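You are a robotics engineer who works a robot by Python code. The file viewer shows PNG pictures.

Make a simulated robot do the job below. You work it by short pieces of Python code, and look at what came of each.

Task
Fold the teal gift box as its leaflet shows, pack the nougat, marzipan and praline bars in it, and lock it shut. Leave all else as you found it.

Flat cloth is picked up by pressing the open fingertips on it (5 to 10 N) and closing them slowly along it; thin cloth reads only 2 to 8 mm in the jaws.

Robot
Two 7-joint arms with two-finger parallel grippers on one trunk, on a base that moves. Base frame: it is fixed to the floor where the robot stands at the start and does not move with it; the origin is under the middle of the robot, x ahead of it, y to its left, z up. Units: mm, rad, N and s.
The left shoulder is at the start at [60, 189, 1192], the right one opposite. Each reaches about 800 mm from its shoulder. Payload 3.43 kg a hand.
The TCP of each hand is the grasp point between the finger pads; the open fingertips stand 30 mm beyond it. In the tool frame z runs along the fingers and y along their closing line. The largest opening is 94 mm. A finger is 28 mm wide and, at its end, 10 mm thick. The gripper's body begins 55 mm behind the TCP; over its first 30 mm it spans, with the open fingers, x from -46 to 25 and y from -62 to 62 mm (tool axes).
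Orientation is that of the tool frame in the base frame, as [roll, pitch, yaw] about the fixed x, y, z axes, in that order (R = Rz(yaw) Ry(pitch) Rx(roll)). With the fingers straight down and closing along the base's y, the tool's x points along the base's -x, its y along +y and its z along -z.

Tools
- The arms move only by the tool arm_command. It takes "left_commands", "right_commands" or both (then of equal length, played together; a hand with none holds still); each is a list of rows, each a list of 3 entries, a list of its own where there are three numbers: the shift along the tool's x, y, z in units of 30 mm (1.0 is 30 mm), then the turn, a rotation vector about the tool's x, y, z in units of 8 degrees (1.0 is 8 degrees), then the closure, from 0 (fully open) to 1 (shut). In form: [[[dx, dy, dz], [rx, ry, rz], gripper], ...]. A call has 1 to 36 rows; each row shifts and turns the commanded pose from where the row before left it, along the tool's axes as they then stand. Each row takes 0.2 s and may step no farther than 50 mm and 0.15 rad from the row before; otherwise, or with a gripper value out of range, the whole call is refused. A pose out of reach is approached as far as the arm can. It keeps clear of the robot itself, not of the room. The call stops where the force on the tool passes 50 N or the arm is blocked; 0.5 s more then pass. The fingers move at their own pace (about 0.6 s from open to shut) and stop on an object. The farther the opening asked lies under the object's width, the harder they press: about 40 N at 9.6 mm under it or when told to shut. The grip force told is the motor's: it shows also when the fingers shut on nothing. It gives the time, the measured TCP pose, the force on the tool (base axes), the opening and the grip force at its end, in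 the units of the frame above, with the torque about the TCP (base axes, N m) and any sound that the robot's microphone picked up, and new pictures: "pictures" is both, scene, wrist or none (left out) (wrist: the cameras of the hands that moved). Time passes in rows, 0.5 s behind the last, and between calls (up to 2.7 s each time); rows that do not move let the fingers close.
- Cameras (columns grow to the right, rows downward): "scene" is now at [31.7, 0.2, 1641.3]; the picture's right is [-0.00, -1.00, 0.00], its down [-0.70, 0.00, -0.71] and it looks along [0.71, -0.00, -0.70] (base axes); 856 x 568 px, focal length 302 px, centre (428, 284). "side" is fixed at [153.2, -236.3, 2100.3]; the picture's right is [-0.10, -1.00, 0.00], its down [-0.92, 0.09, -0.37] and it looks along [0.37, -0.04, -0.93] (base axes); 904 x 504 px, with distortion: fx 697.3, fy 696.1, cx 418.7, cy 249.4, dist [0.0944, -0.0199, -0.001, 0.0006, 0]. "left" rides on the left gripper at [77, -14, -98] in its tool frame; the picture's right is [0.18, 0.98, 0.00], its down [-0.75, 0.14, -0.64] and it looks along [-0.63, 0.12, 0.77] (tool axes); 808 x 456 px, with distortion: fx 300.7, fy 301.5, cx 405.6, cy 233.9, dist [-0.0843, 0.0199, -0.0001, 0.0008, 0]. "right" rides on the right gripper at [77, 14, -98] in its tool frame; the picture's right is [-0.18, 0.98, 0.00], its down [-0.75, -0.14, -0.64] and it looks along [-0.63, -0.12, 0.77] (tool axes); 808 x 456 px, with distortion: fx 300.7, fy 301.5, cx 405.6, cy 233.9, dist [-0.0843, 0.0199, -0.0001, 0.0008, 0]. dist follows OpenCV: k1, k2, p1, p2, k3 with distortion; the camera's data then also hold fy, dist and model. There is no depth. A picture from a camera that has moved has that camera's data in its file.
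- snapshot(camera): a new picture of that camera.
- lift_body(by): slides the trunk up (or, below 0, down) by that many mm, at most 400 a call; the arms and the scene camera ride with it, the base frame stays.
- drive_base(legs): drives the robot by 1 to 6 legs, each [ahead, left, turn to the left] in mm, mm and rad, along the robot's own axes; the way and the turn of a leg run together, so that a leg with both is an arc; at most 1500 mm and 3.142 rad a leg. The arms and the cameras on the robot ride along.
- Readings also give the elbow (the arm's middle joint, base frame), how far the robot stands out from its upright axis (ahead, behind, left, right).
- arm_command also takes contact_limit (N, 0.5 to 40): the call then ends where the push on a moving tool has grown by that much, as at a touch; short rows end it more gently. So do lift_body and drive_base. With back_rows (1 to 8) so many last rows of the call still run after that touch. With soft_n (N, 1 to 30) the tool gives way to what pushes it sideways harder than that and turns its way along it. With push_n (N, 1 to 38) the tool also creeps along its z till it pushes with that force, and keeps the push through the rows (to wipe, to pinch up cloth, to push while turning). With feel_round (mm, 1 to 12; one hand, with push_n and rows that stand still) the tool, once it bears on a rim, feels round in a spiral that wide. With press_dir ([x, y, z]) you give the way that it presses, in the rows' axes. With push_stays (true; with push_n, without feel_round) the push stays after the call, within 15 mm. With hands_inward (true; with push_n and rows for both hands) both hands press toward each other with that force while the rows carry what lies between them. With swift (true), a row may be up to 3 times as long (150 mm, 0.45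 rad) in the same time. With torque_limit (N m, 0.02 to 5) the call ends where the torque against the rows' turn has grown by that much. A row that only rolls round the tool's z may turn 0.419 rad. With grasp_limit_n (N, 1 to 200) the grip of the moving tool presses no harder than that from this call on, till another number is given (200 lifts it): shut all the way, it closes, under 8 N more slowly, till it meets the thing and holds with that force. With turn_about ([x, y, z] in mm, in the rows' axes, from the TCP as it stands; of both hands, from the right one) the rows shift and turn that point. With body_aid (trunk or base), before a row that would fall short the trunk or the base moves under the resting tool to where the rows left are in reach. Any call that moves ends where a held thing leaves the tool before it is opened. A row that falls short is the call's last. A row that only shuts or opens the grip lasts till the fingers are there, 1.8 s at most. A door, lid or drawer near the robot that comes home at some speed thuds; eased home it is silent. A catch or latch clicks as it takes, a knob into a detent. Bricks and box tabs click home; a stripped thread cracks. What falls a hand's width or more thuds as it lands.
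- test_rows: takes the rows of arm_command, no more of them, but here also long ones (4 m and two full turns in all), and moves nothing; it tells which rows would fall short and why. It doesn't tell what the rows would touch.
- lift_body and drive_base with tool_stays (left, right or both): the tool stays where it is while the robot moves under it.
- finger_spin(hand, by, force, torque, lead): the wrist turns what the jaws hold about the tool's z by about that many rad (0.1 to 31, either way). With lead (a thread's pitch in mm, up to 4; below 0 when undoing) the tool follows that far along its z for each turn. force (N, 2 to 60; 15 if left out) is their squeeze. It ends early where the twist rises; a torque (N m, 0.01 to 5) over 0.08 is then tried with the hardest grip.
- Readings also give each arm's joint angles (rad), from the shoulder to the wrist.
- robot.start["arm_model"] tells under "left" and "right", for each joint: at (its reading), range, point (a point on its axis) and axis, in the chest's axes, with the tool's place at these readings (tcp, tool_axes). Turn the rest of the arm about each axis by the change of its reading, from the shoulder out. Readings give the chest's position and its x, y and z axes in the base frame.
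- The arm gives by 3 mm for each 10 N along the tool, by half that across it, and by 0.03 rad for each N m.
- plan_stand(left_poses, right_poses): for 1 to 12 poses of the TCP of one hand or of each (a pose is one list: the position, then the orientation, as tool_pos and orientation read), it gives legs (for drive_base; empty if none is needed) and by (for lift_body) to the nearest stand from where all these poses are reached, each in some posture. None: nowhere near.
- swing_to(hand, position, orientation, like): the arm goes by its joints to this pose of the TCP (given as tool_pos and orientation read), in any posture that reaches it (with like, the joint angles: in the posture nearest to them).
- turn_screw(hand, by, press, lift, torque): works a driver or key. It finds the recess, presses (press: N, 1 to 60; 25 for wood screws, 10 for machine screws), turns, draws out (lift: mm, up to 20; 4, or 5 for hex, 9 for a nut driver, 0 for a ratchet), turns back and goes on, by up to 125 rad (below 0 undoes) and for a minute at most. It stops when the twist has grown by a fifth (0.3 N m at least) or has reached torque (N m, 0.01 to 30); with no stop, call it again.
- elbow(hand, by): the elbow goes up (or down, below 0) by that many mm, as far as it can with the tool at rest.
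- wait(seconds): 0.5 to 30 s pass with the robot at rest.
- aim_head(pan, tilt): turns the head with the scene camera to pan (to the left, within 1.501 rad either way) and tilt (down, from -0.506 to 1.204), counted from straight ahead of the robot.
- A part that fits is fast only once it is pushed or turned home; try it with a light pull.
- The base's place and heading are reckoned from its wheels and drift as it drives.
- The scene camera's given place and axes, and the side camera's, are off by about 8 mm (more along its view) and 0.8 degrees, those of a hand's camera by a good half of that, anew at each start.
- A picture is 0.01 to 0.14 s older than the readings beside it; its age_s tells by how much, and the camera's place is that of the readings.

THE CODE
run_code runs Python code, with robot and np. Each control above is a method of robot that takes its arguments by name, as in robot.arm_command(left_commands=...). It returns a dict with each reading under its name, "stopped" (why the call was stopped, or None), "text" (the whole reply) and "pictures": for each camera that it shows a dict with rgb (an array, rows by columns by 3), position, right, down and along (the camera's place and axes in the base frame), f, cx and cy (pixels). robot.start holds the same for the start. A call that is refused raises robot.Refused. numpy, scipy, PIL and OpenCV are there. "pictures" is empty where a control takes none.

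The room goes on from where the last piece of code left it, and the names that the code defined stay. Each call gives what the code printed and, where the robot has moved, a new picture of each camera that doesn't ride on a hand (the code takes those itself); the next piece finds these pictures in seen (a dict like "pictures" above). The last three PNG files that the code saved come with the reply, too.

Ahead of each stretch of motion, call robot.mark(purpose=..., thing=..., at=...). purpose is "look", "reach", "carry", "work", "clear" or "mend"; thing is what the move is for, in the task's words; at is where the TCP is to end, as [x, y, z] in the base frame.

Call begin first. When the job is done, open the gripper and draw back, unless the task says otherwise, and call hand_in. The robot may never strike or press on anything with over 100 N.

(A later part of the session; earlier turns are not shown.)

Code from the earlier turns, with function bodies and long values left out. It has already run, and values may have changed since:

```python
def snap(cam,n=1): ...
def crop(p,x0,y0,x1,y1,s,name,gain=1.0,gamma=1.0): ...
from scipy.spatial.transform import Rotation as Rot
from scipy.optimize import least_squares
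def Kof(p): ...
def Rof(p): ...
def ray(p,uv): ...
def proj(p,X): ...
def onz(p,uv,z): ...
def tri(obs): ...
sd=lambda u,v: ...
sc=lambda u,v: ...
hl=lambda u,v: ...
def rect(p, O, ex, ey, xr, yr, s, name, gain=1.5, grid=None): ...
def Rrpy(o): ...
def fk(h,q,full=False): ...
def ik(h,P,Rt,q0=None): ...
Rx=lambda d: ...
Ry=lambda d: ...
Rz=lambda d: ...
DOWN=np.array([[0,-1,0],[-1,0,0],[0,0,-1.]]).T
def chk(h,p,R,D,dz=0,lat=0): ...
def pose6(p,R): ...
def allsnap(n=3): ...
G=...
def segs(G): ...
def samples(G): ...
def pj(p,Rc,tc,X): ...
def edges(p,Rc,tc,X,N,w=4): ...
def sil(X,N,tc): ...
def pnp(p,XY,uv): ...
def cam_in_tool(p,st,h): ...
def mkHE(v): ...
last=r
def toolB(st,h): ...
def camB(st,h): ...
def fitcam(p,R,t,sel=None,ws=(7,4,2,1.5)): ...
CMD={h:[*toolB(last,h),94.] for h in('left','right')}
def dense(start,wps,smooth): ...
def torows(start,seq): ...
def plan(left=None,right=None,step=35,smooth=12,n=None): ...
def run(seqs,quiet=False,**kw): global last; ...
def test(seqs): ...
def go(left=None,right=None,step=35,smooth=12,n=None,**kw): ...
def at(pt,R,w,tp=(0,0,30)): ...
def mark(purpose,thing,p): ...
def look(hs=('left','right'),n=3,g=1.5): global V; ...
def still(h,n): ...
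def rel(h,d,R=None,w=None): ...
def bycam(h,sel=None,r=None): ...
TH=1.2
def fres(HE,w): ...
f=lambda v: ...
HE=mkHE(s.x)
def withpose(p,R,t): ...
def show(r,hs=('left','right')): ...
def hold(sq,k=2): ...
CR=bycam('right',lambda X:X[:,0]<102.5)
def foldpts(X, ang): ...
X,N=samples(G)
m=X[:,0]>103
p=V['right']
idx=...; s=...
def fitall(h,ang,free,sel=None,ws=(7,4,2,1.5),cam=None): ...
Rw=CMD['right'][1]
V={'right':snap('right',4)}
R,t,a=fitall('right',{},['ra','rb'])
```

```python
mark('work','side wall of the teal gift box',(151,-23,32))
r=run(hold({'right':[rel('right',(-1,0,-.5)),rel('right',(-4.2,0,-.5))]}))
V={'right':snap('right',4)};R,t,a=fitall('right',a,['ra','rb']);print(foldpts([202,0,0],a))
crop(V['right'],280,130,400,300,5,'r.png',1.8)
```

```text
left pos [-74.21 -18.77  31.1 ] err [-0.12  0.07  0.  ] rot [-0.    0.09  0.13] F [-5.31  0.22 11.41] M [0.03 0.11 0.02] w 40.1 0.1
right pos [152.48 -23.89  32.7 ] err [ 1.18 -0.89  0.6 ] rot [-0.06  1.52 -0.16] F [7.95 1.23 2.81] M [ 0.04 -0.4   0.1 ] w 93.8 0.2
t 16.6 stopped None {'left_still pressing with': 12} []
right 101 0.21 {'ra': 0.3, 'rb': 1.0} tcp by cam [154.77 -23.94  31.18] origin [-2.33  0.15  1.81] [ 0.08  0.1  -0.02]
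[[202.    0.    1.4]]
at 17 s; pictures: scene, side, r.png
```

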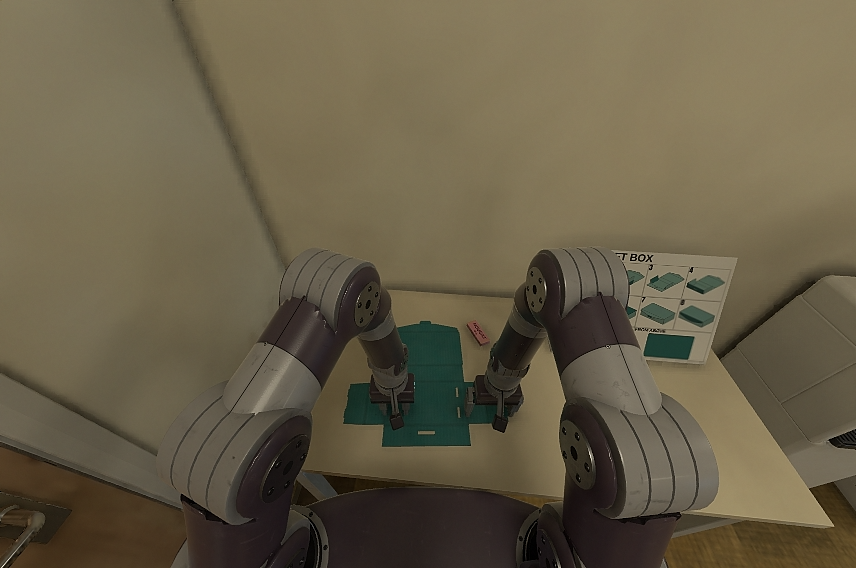

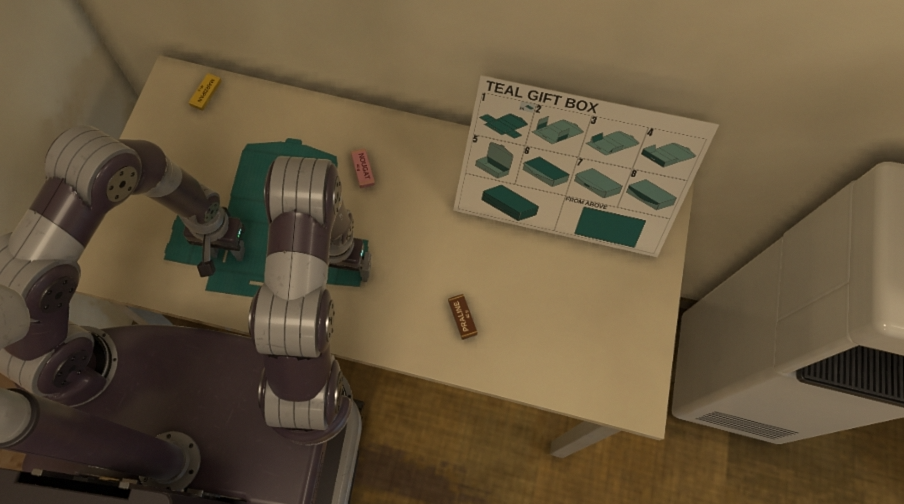

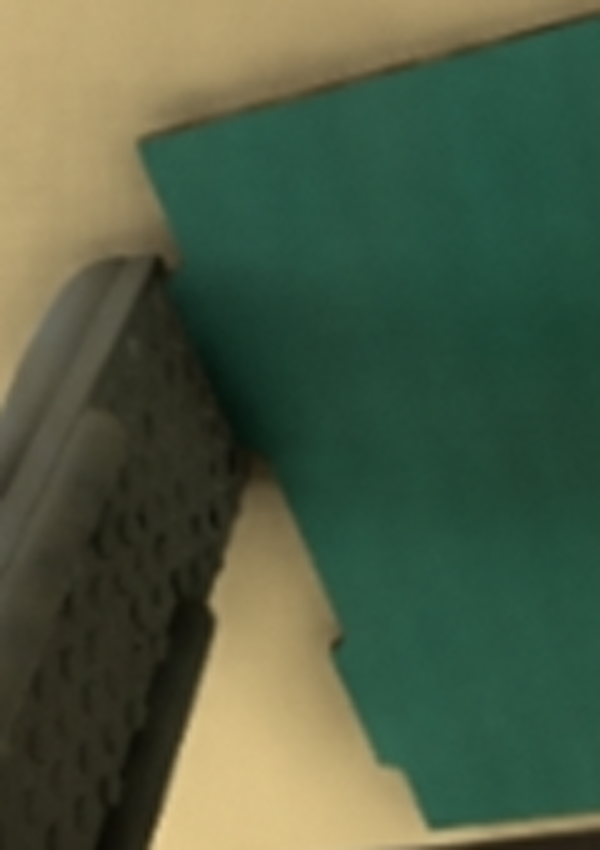

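```python
P0=CMD['right'][0].copy()
def arcp(th,rad,s=1): return P0+[s*(rad*np.cos(np.radians(th))-100),0,rad*np.sin(np.radians(th))]
sq=[(arcp(th,rad),Rw,94) for th,rad in[(3,99.9),(9,99.6),(17,98.9),(25,98),(31,97)]]
mark('work','side wall of the teal gift box',sq[-1][0])
r=run(hold({'right':sq}))
look()
```

```text
left pos [-74.33 -18.69  31.1 ] err [-0.24  0.15  0.  ] rot [ 0.   -0.03  0.25] F [-3.11 -0.26 11.27] M [-0.    0.09  0.05] w 40.1 0.1
right pos [135.96 -24.91  83.4 ] err [ 1.51 -1.91  1.34] rot [-0.05  1.81 -0.21] F [1.62 0.08 0.73] M [ 0.02 -0.11 -0.01] w 93.8 0.1
t 18.1 stopped None {'left_still pressing with': 12} []
at 18 s; pictures: scene, side, left.png, right.png
```

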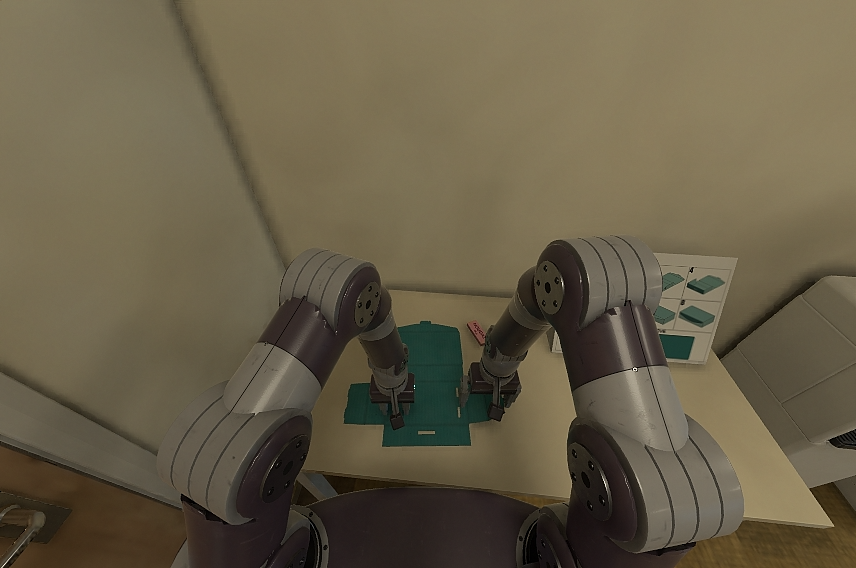

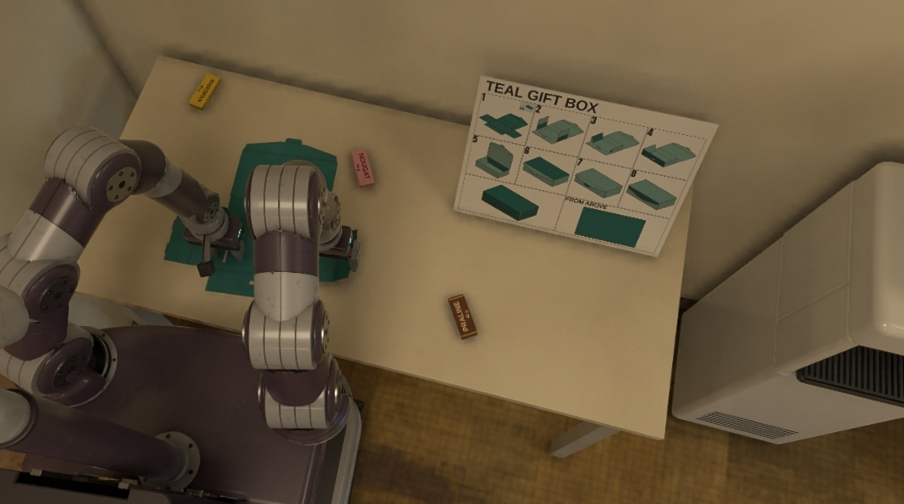

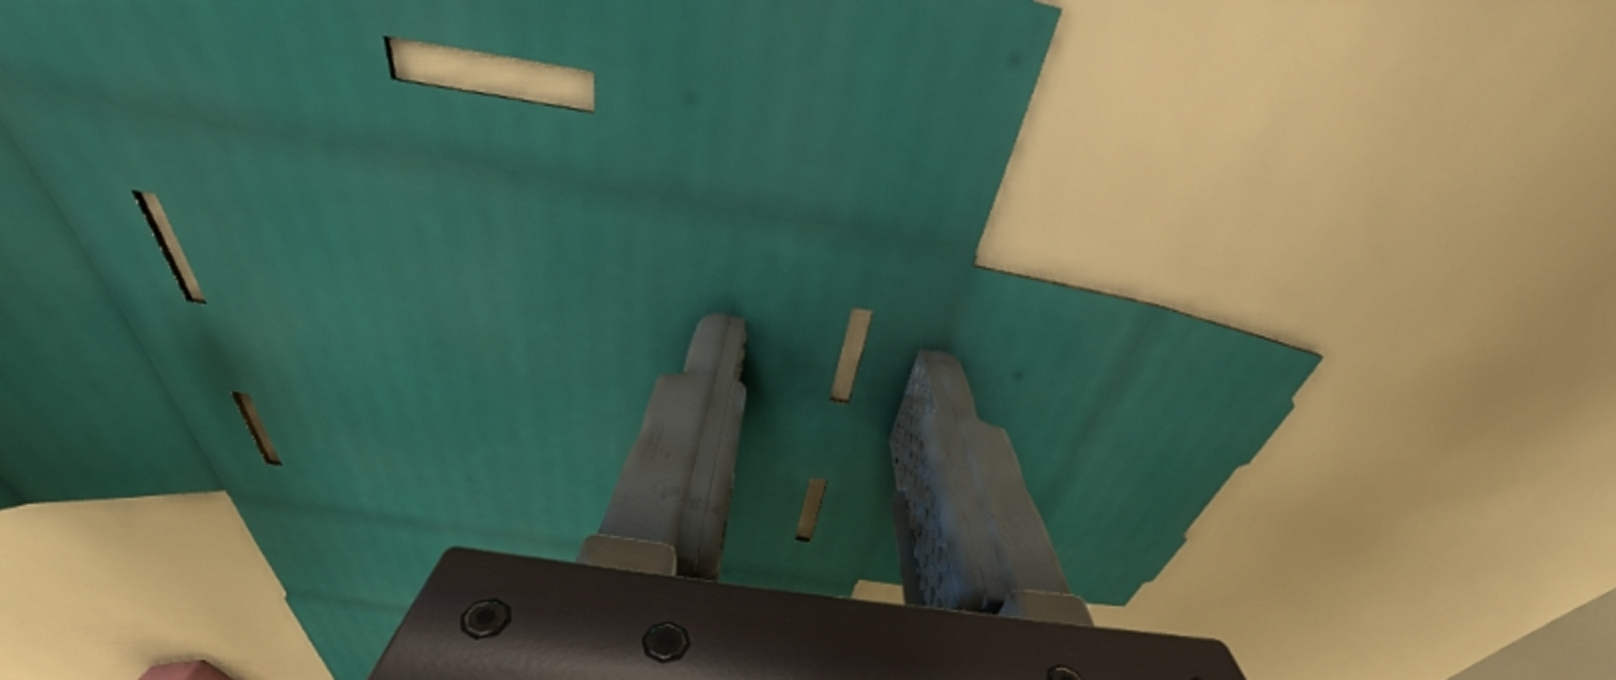

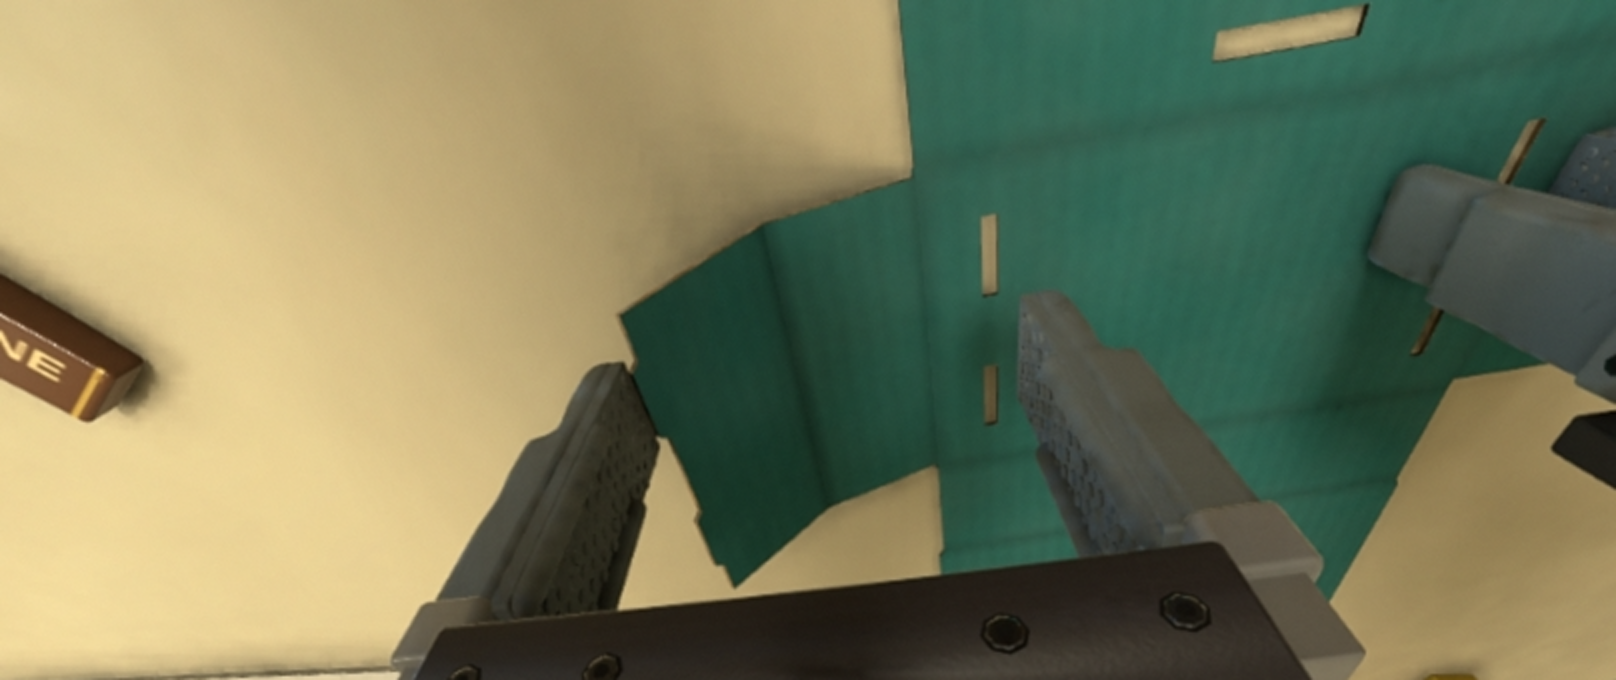

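```python
R,t,a=fitall('right',dict(ra=15,rb=33),['ra','rb']);print(foldpts([202,0,0],a))
def fingertip(h,R,t,tp): 
    Rt=R@HE[h][0].T;return t-Rt@HE[h][1]+Rt@np.array(tp,float)
print(fingertip('right',R,t,(0,-47,30)))
crop(V['right'],280,130,400,300,5,'r.png',1.8)
```

```text
right 148 0.31 {'ra': 19.8, 'rb': 26.6} tcp by cam [136.56 -24.7   83.75] origin [-0.92 -0.44  0.12] [0.02 0.19 0.11]
[[183.37   0.    54.25]]
[182.69 -25.    52.43]
at 18 s; pictures: r.png
```

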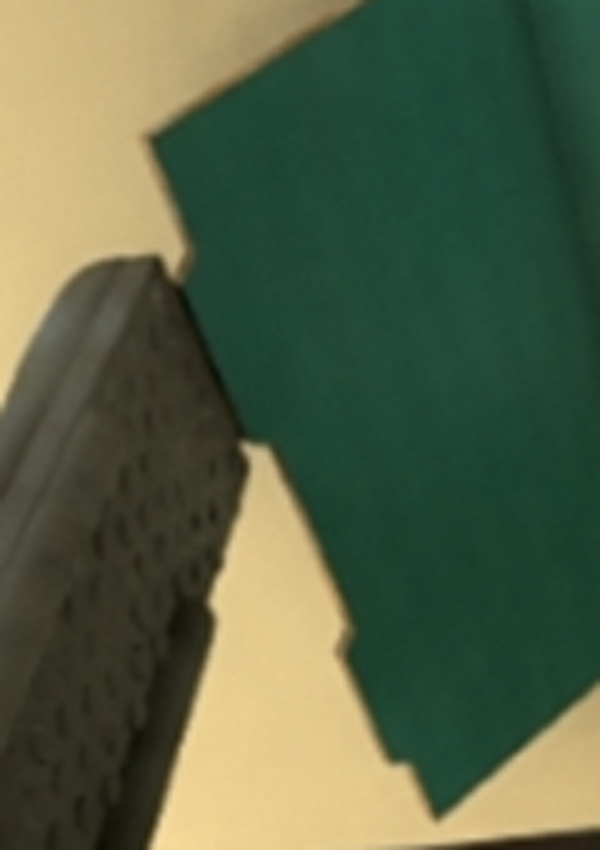

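```python
L1,L2=47.5,52.5
def chain(al,be,d=L2,s=1,y=-23,off=0.6):
    a=np.radians(al);b=np.radians(al+be)
    return np.array([s*(102+L1*np.cos(a)+d*np.cos(b)+off*np.sin(b)),y,.6+L1*np.sin(a)+d*np.sin(b)-off*np.cos(b)])
E0=chain(19.8,26.6);P0=CMD['right'][0].copy()
sq=[(P0+chain(al,be)-E0,Rw,94) for al,be in[(22,34),(26,45),(29,55),(30,60)]]
mark('work','side wall of the teal gift box',sq[-1][0])
r=run(hold({'right':sq}))
V={'right':snap('right',3)};R,t,a=fitall('right',dict(ra=30,rb=60),['ra','rb']);print(foldpts([202,0,0],a),fingertip('right',R,t,(0,-47,30)))
crop(V['right'],0,0,808,340,2,'r0.png',1.5)
e=chain(30,60)
r=go(right=[at(e+[22,0,-10],Rw,80,(0,-40,30)),at(e+[32,8,-22],Rw,26,(0,-13,30))],n=4,smooth=4)
look(['right'])
```

```text
left pos [-74.31 -18.79  31.1 ] err [-0.22  0.05  0.  ] rot [ 0.   -0.03  0.25] F [-2.65 -0.32 10.93] M [0.01 0.08 0.01] w 40.1 0.2
right pos [ 97.13 -23.93 103.8 ] err [ 2.28 -0.93 -0.81] rot [-0.05  1.92 -0.21] F [1.15 1.06 0.77] M [-0.01 -0.05  0.02] w 93.8 0.1
t 19.4 stopped None {'left_still pressing with': 12} []
right 142 0.47 {'ra': 29.4, 'rb': 61.5} tcp by cam [ 97.64 -24.36 104.46] origin [-1.04  0.15 -0.22] [-0.1   0.28  0.05]
[[143.15   0.    76.43]] [143.76 -24.55  73.13]
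left pos [-74.21 -18.77  31.1 ] err [-0.12  0.07  0.  ] rot [ 0.   -0.03  0.25] F [-2.47  0.43 10.3 ] M [0.03 0.11 0.02] w 40.1 0.1
right pos [163.25 -13.56  84.7 ] err [-0.5   1.32 -0.57] rot [0.11 1.92 0.08] F [-0.21  0.87  0.4 ] M [-0.01 -0.    0.  ] w 26.4 0.1
t 20.6 stopped None {'left_still pressing with': 12} []
at 21 s; pictures: scene, side, r0.png, right.png
```

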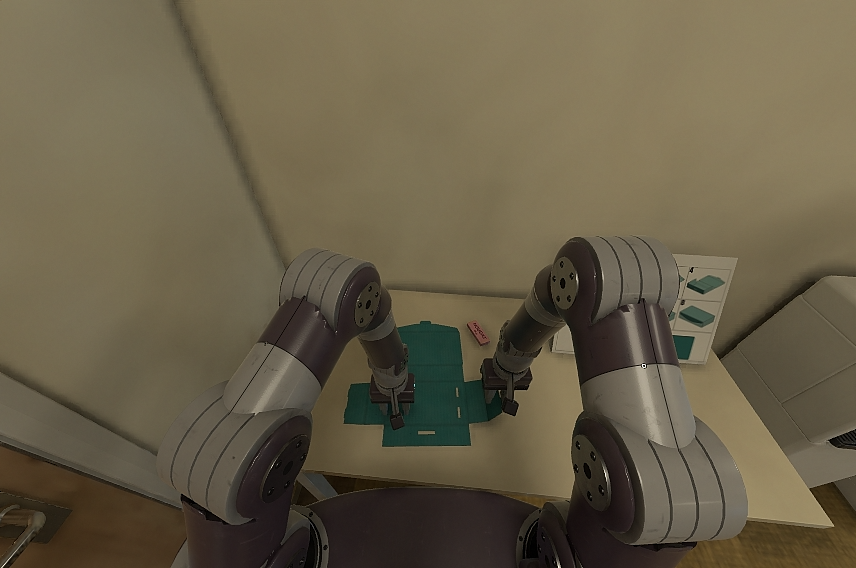

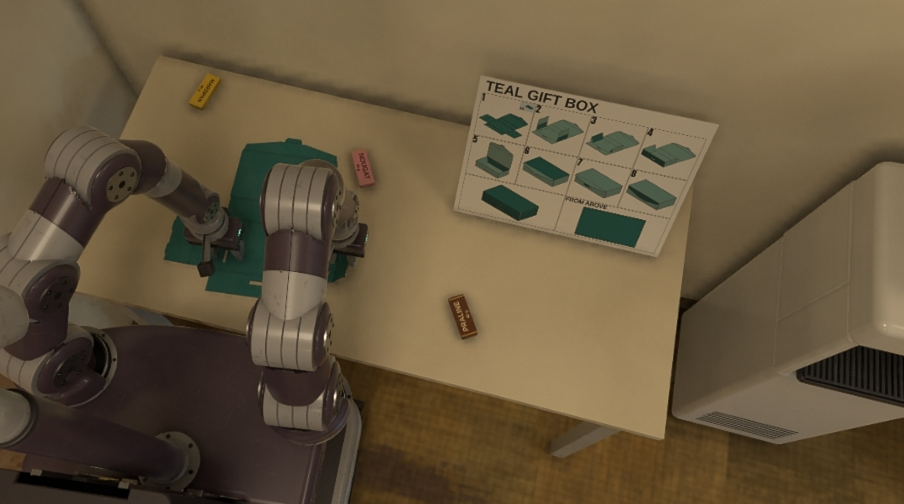

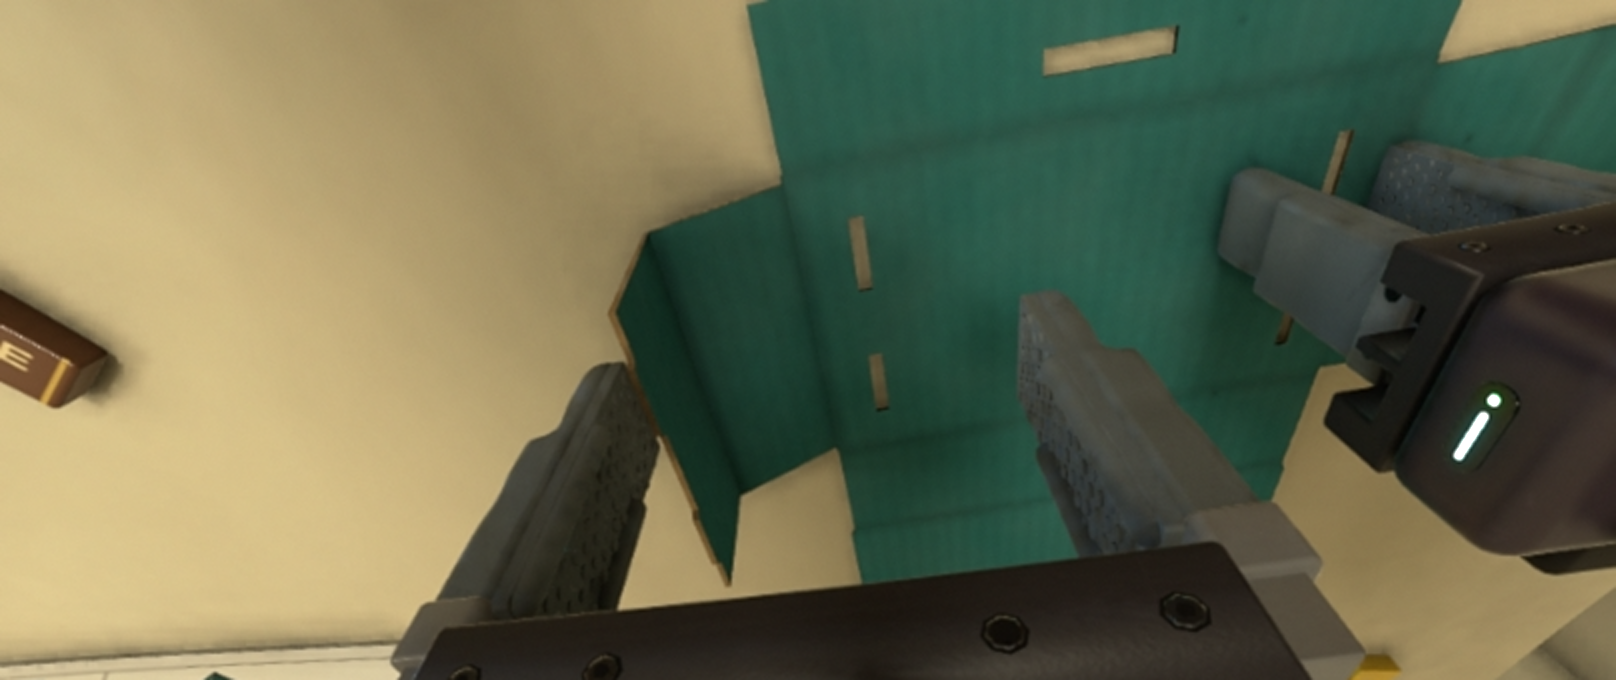

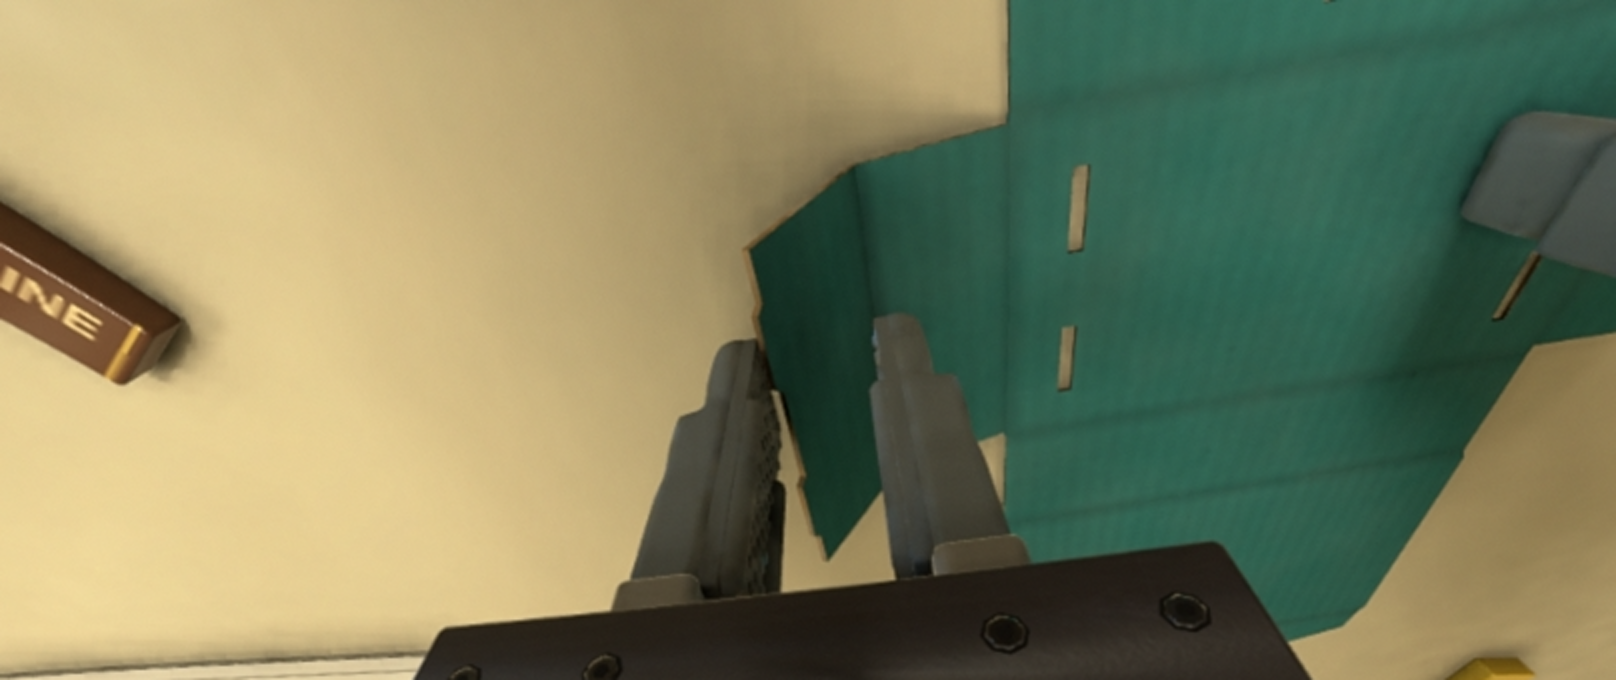

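```python
R,t,a=fitall('right',dict(ra=15,rb=45),['ra','rb']);print(foldpts([202,0,0],a),fingertip('right',R,t,(0,-13,30)))
crop(V['right'],330,100,480,300,5,'r.png',1.8)
```

```text
right 116 0.44 {'ra': 17.3, 'rb': 39.6} tcp by cam [164.34 -15.45  85.2 ] origin [-1.51  1.35  0.2 ] [0.02 0.24 0.2 ]
[[176.51   0.    58.41]] [176.46 -15.43  54.83]
at 21 s; pictures: r.png
```

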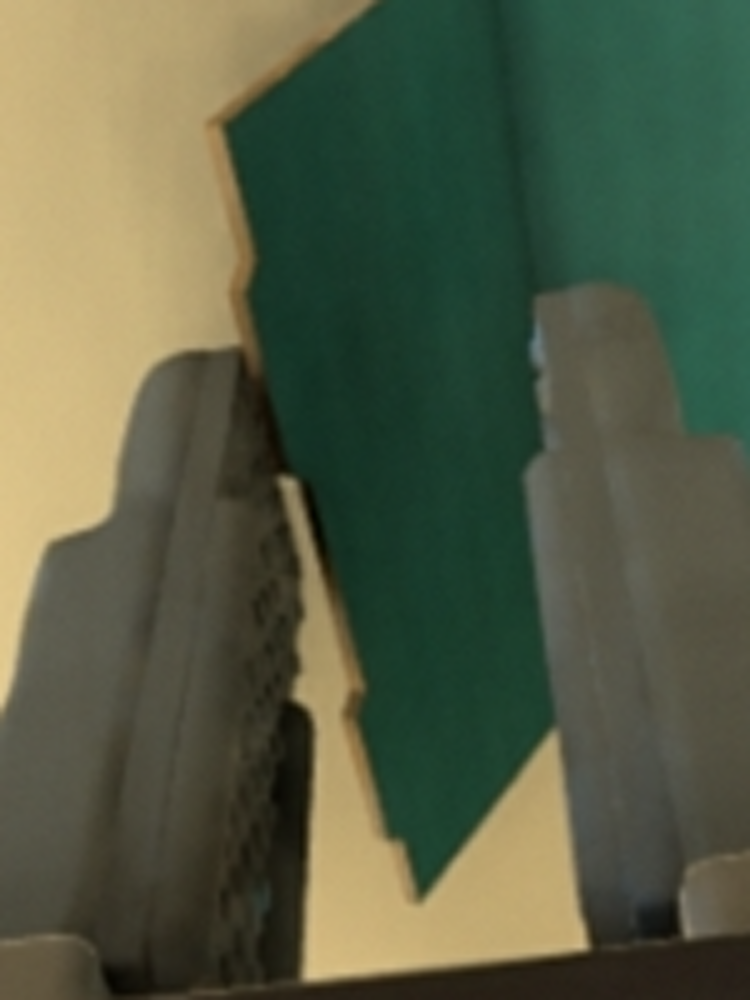

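```python
r=go(right=[rel('right',(7,4,-9)),rel('right',(9,8,-20))],n=3,smooth=3)
V={'right':snap('right',3)};R,t,a=fitall('right',dict(ra=15,rb=38),['ra','rb']);print(foldpts([202,0,0],a),fingertip('right',R,t,(0,-13,30)))
crop(V['right'],300,60,520,300,4,'r.png',1.8)
```

```text
left pos [-74.14 -18.64  31.1 ] err [-0.05  0.19  0.  ] rot [ 0.   -0.03  0.25] F [-2.28 -0.35 10.4 ] M [0.02 0.07 0.08] w 40.1 0.2
right pos [172.73  -7.66  63.8 ] err [-0.02 -0.78 -1.47] rot [ 0.    1.81 -0.04] F [ 0.63 -0.05  0.5 ] M [0. 0. 0.] w 26.4 0.0
t 21.5 stopped None {'left_still pressing with': 12} []
right 108 0.48 {'ra': 6.4, 'rb': 39.4} tcp by cam [173.96  -8.65  64.56] origin [-1.47  0.38 -0.21] [-0.03  0.18  0.19]
[[186.24   0.    43.14]] [186.11  -8.68  34.21]
at 22 s; pictures: scene, side, r.png
```

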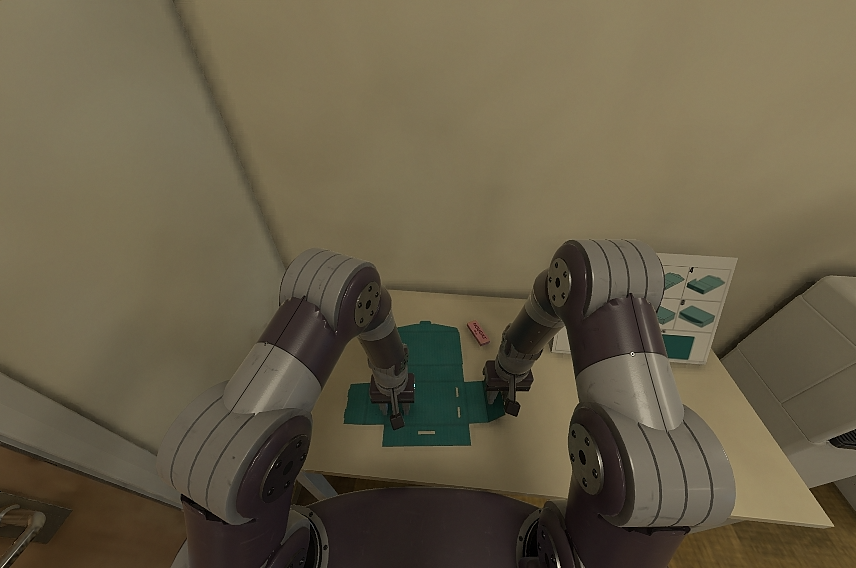

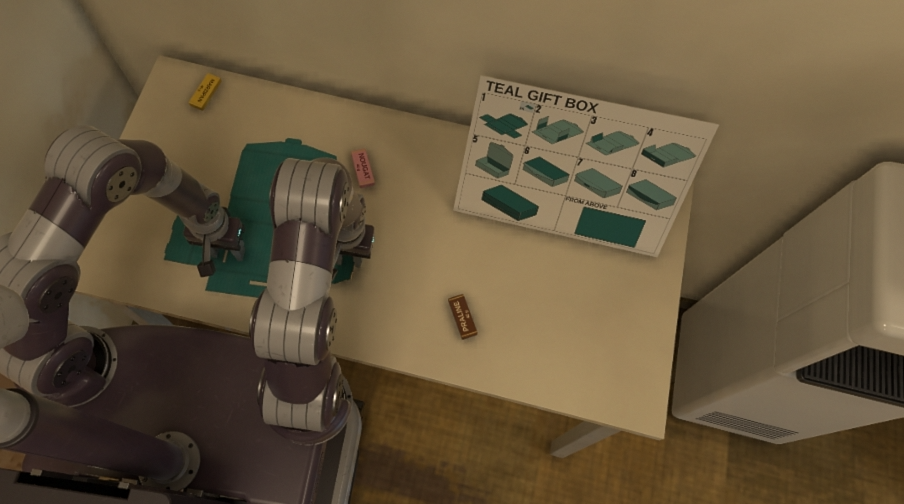

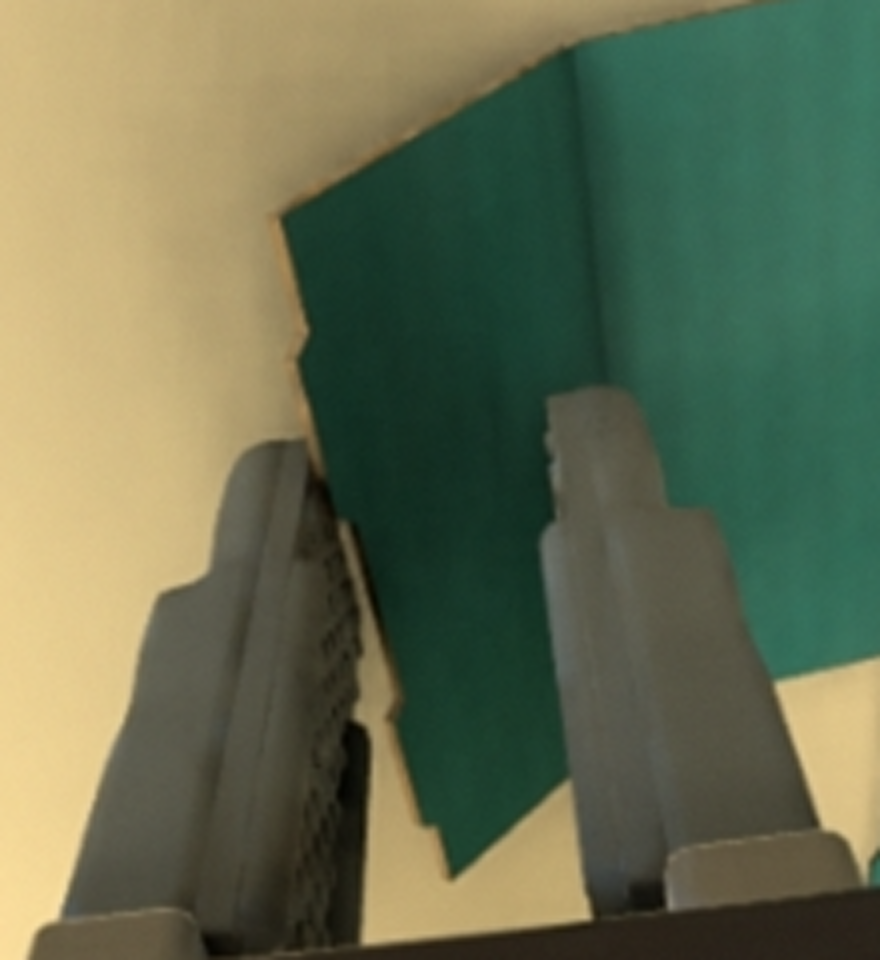

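```python
OFF={'right':np.array([-1.2,0,0.3]),'left':np.array([1.3,0,-.1])}   # commanded minus true
def rollpose(al,be,lean,w,s=1,d=43.5,y=-8):
    h='right' if s>0 else 'left';R=Ry(s*lean)@DOWN
    if al+be<90-lean: pt=chain(al,be,L2,s,y);tp=(0,-s*w/2,30-(L2-d))
    elif al+be<180-lean: pt=chain(al,be,d,s,y);tp=(0,-s*w/2,30)
    else: pt=chain(al,be,d-7.5,s,y,off=2.6);tp=(0,-s*(w/2+7.5),28)
    return at(pt+OFF[h],R,w,tp)
sq=[rollpose(*x) for x in[(11,42,2,26),(20,49,2,26),(30,58,2,26),(42,64,3,22),(54,70,4,18),(66,75,5,14),(78,80,7,14),(88,85,9,14),(98,90,11,14),(107,96,13,14),(114,103,14,14),(117,109,14,14)]]
test({'right':sq})
mark('work','side wall of the teal gift box',sq[-1][0])
r=run(hold({'right':sq}))
look()
```

```text
every row is in reach
left pos [-74.11 -18.74  31.1 ] err [-0.02  0.1   0.  ] rot [ 0.   -0.03  0.25] F [-0.69 -0.09 10.67] M [-0.02  0.09  0.05] w 40.1 0.2
right pos [46.15 -7.18 50.9 ] err [1.09 0.82 1.09] rot [ 0.2  13.9   0.27] F [-1.09  0.81  3.31] M [ 0.01 -0.03  0.  ] w 13.2 0.1
t 24.4 stopped None {'left_still pressing with': 12} []
at 24 s; pictures: scene, side, left.png, right.png
```

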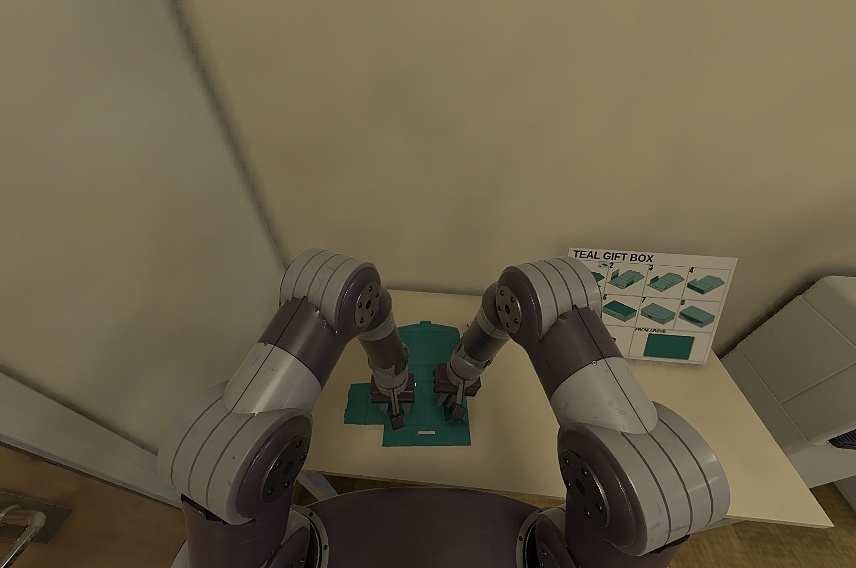

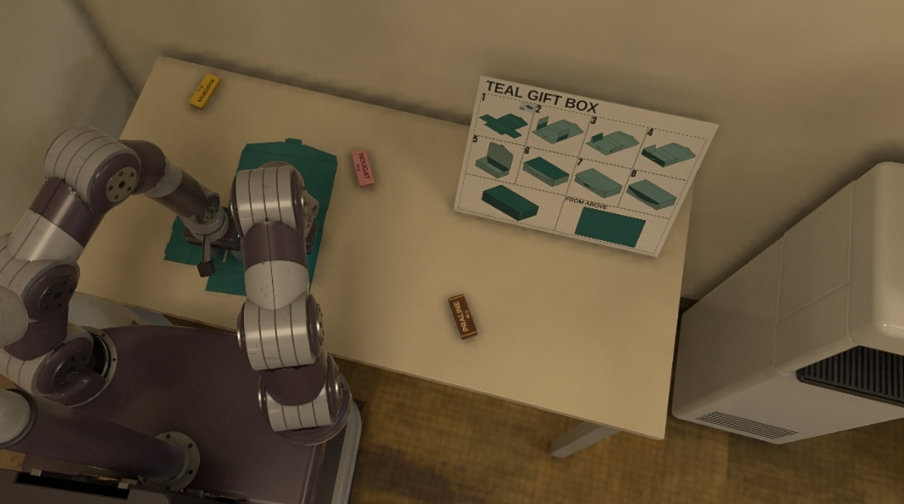

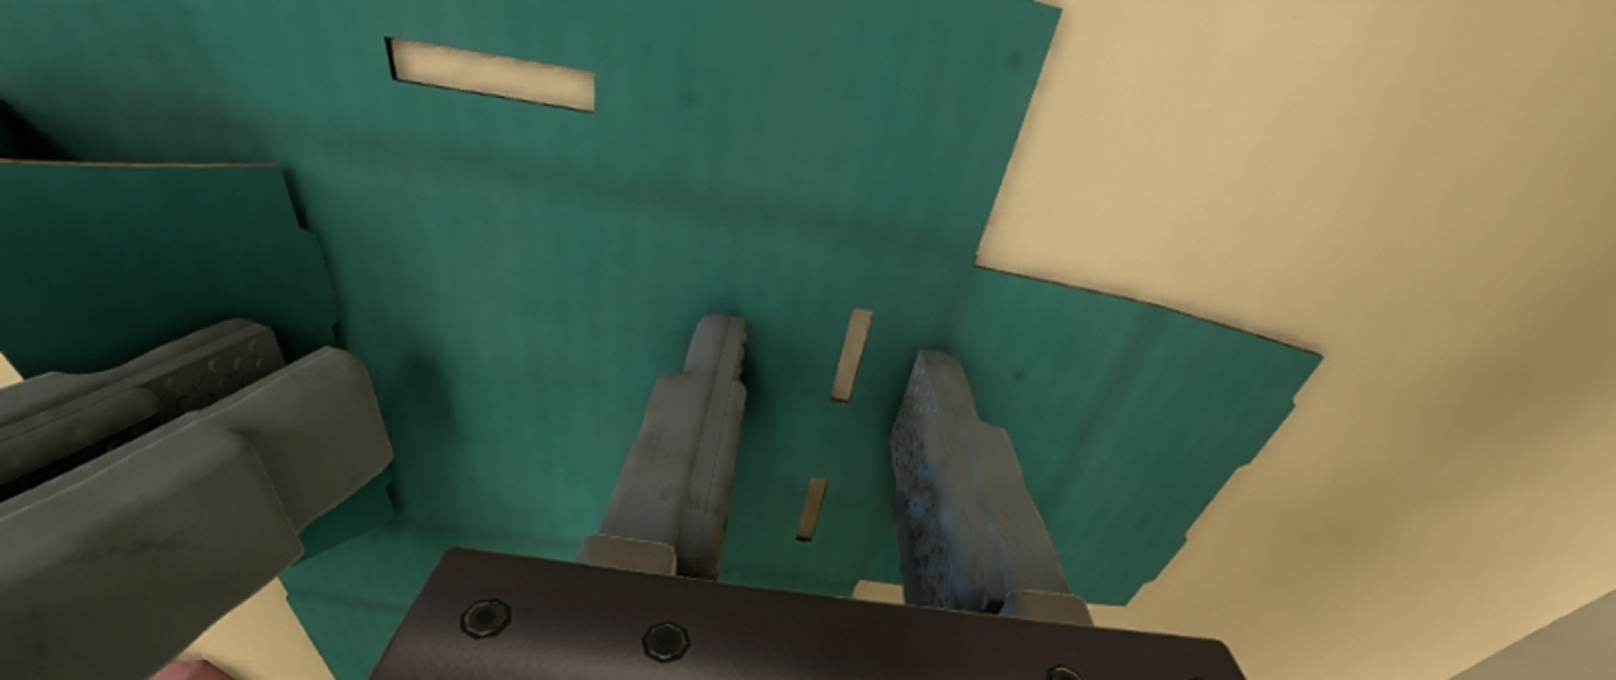

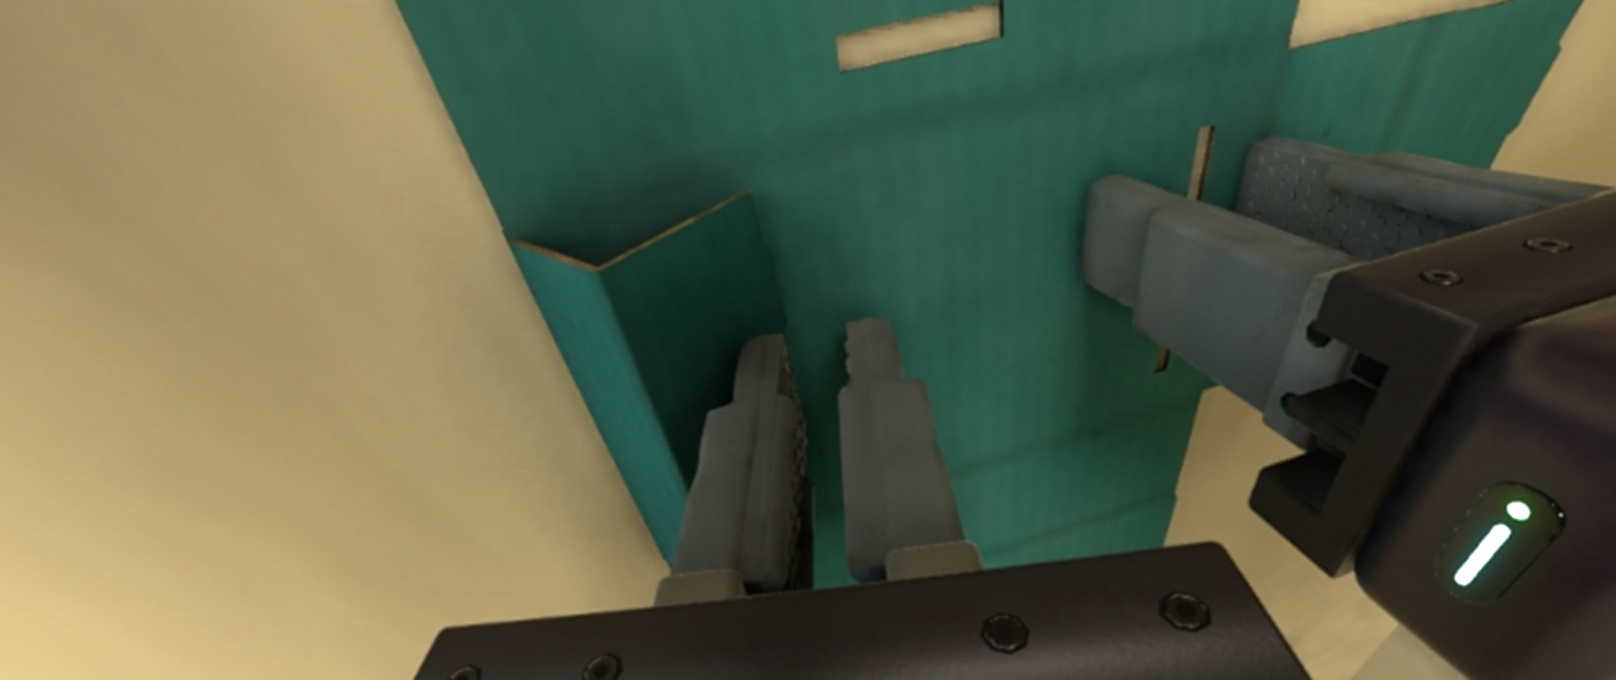

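```python
def onplane(p,uv,ax,c):
    o,v=ray(p,uv);return o+v*(c-o[ax])/v[ax]
R,t,_=fitall('right',{},[],lambda X:(X[:,0]<70)|(abs(X[:,1])>56));pr=withpose(V['right'],R,t)
rg=onplane(pr,hl(598,269),1,-54.1);en=onplane(pr,hl(750,193),1,-51.1)
def angs(rg,en,s=1):
    al=np.degrees(np.arctan2(rg[2]-.6,s*rg[0]-102));tt=np.degrees(np.arctan2(en[2]-rg[2],s*(en[0]-rg[0])))%360
    print(rg,en,'alpha',al,'beta',tt-al,np.hypot(rg[2]-.6,s*rg[0]-102),np.linalg.norm((en-rg)[[0,2]]))
angs(rg,en);print(fingertip('right',R,t,(0,-14.1,28)),chain(117,109,36,off=2.6))
R,t,_=fitall('left',{},[],lambda X:(X[:,0]<70)|(abs(X[:,1])>56));pl=withpose(V['left'],R,t)
print(tri([(pl,hl(281,166)),(pr,hl(750,193))]))
```

```text
right 64 0.34 {} tcp by cam [46.66 -7.67 50.78] origin [-0.65  0.32  0.23] [-0.02  0.14  0.19]
[ 78.44 -54.1   40.24] [ 45.62 -51.1    5.44] alpha 120.73161514879754 beta 105.95299787337223 46.112904397218884 47.82922063758994
[53.69 -7.53 20.23] [ 53.56 -23.    18.83]
left 103 0.26 {} tcp by cam [-75.46 -17.85  31.18] origin [ 1.31 -0.59 -0.01] [ 0.2  -0.01  0.15]
(array([ 45.47, -50.75,   3.63]), [0.1, 0.1])
at 24 s; pictures: none, as the robot has not moved
```

```python
sq=[rollpose(*x,d=d) for *x,d in[(114,118,13,14,42),(107,130,10,14,42),(99,142,7,14,42.5),(93,150,5,14,43),(90,154.5,4,14,43.5),(88.5,157.5,4,14,44)]]
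mark('work','side wall of the teal gift box',sq[-1][0])
r=run(hold({'right':sq}))
look()
```

```text
left pos [-74.01 -18.72  31.1 ] err [0.07 0.12 0.  ] rot [ 0.   -0.03  0.25] F [-1.2  -0.71 11.26] M [-0.01  0.07  0.03] w 40.6 0.1
right pos [70.95 -8.88 45.3 ] err [-1.36 -0.88  0.26] rot [0.1  3.99 0.36] F [-1.36  0.87  2.55] M [ 0.05 -0.02  0.03] w 13.2 0.1
t 26.1 stopped None {'left_still pressing with': 12} []
at 26 s; pictures: scene, side, left.png, right.png
```

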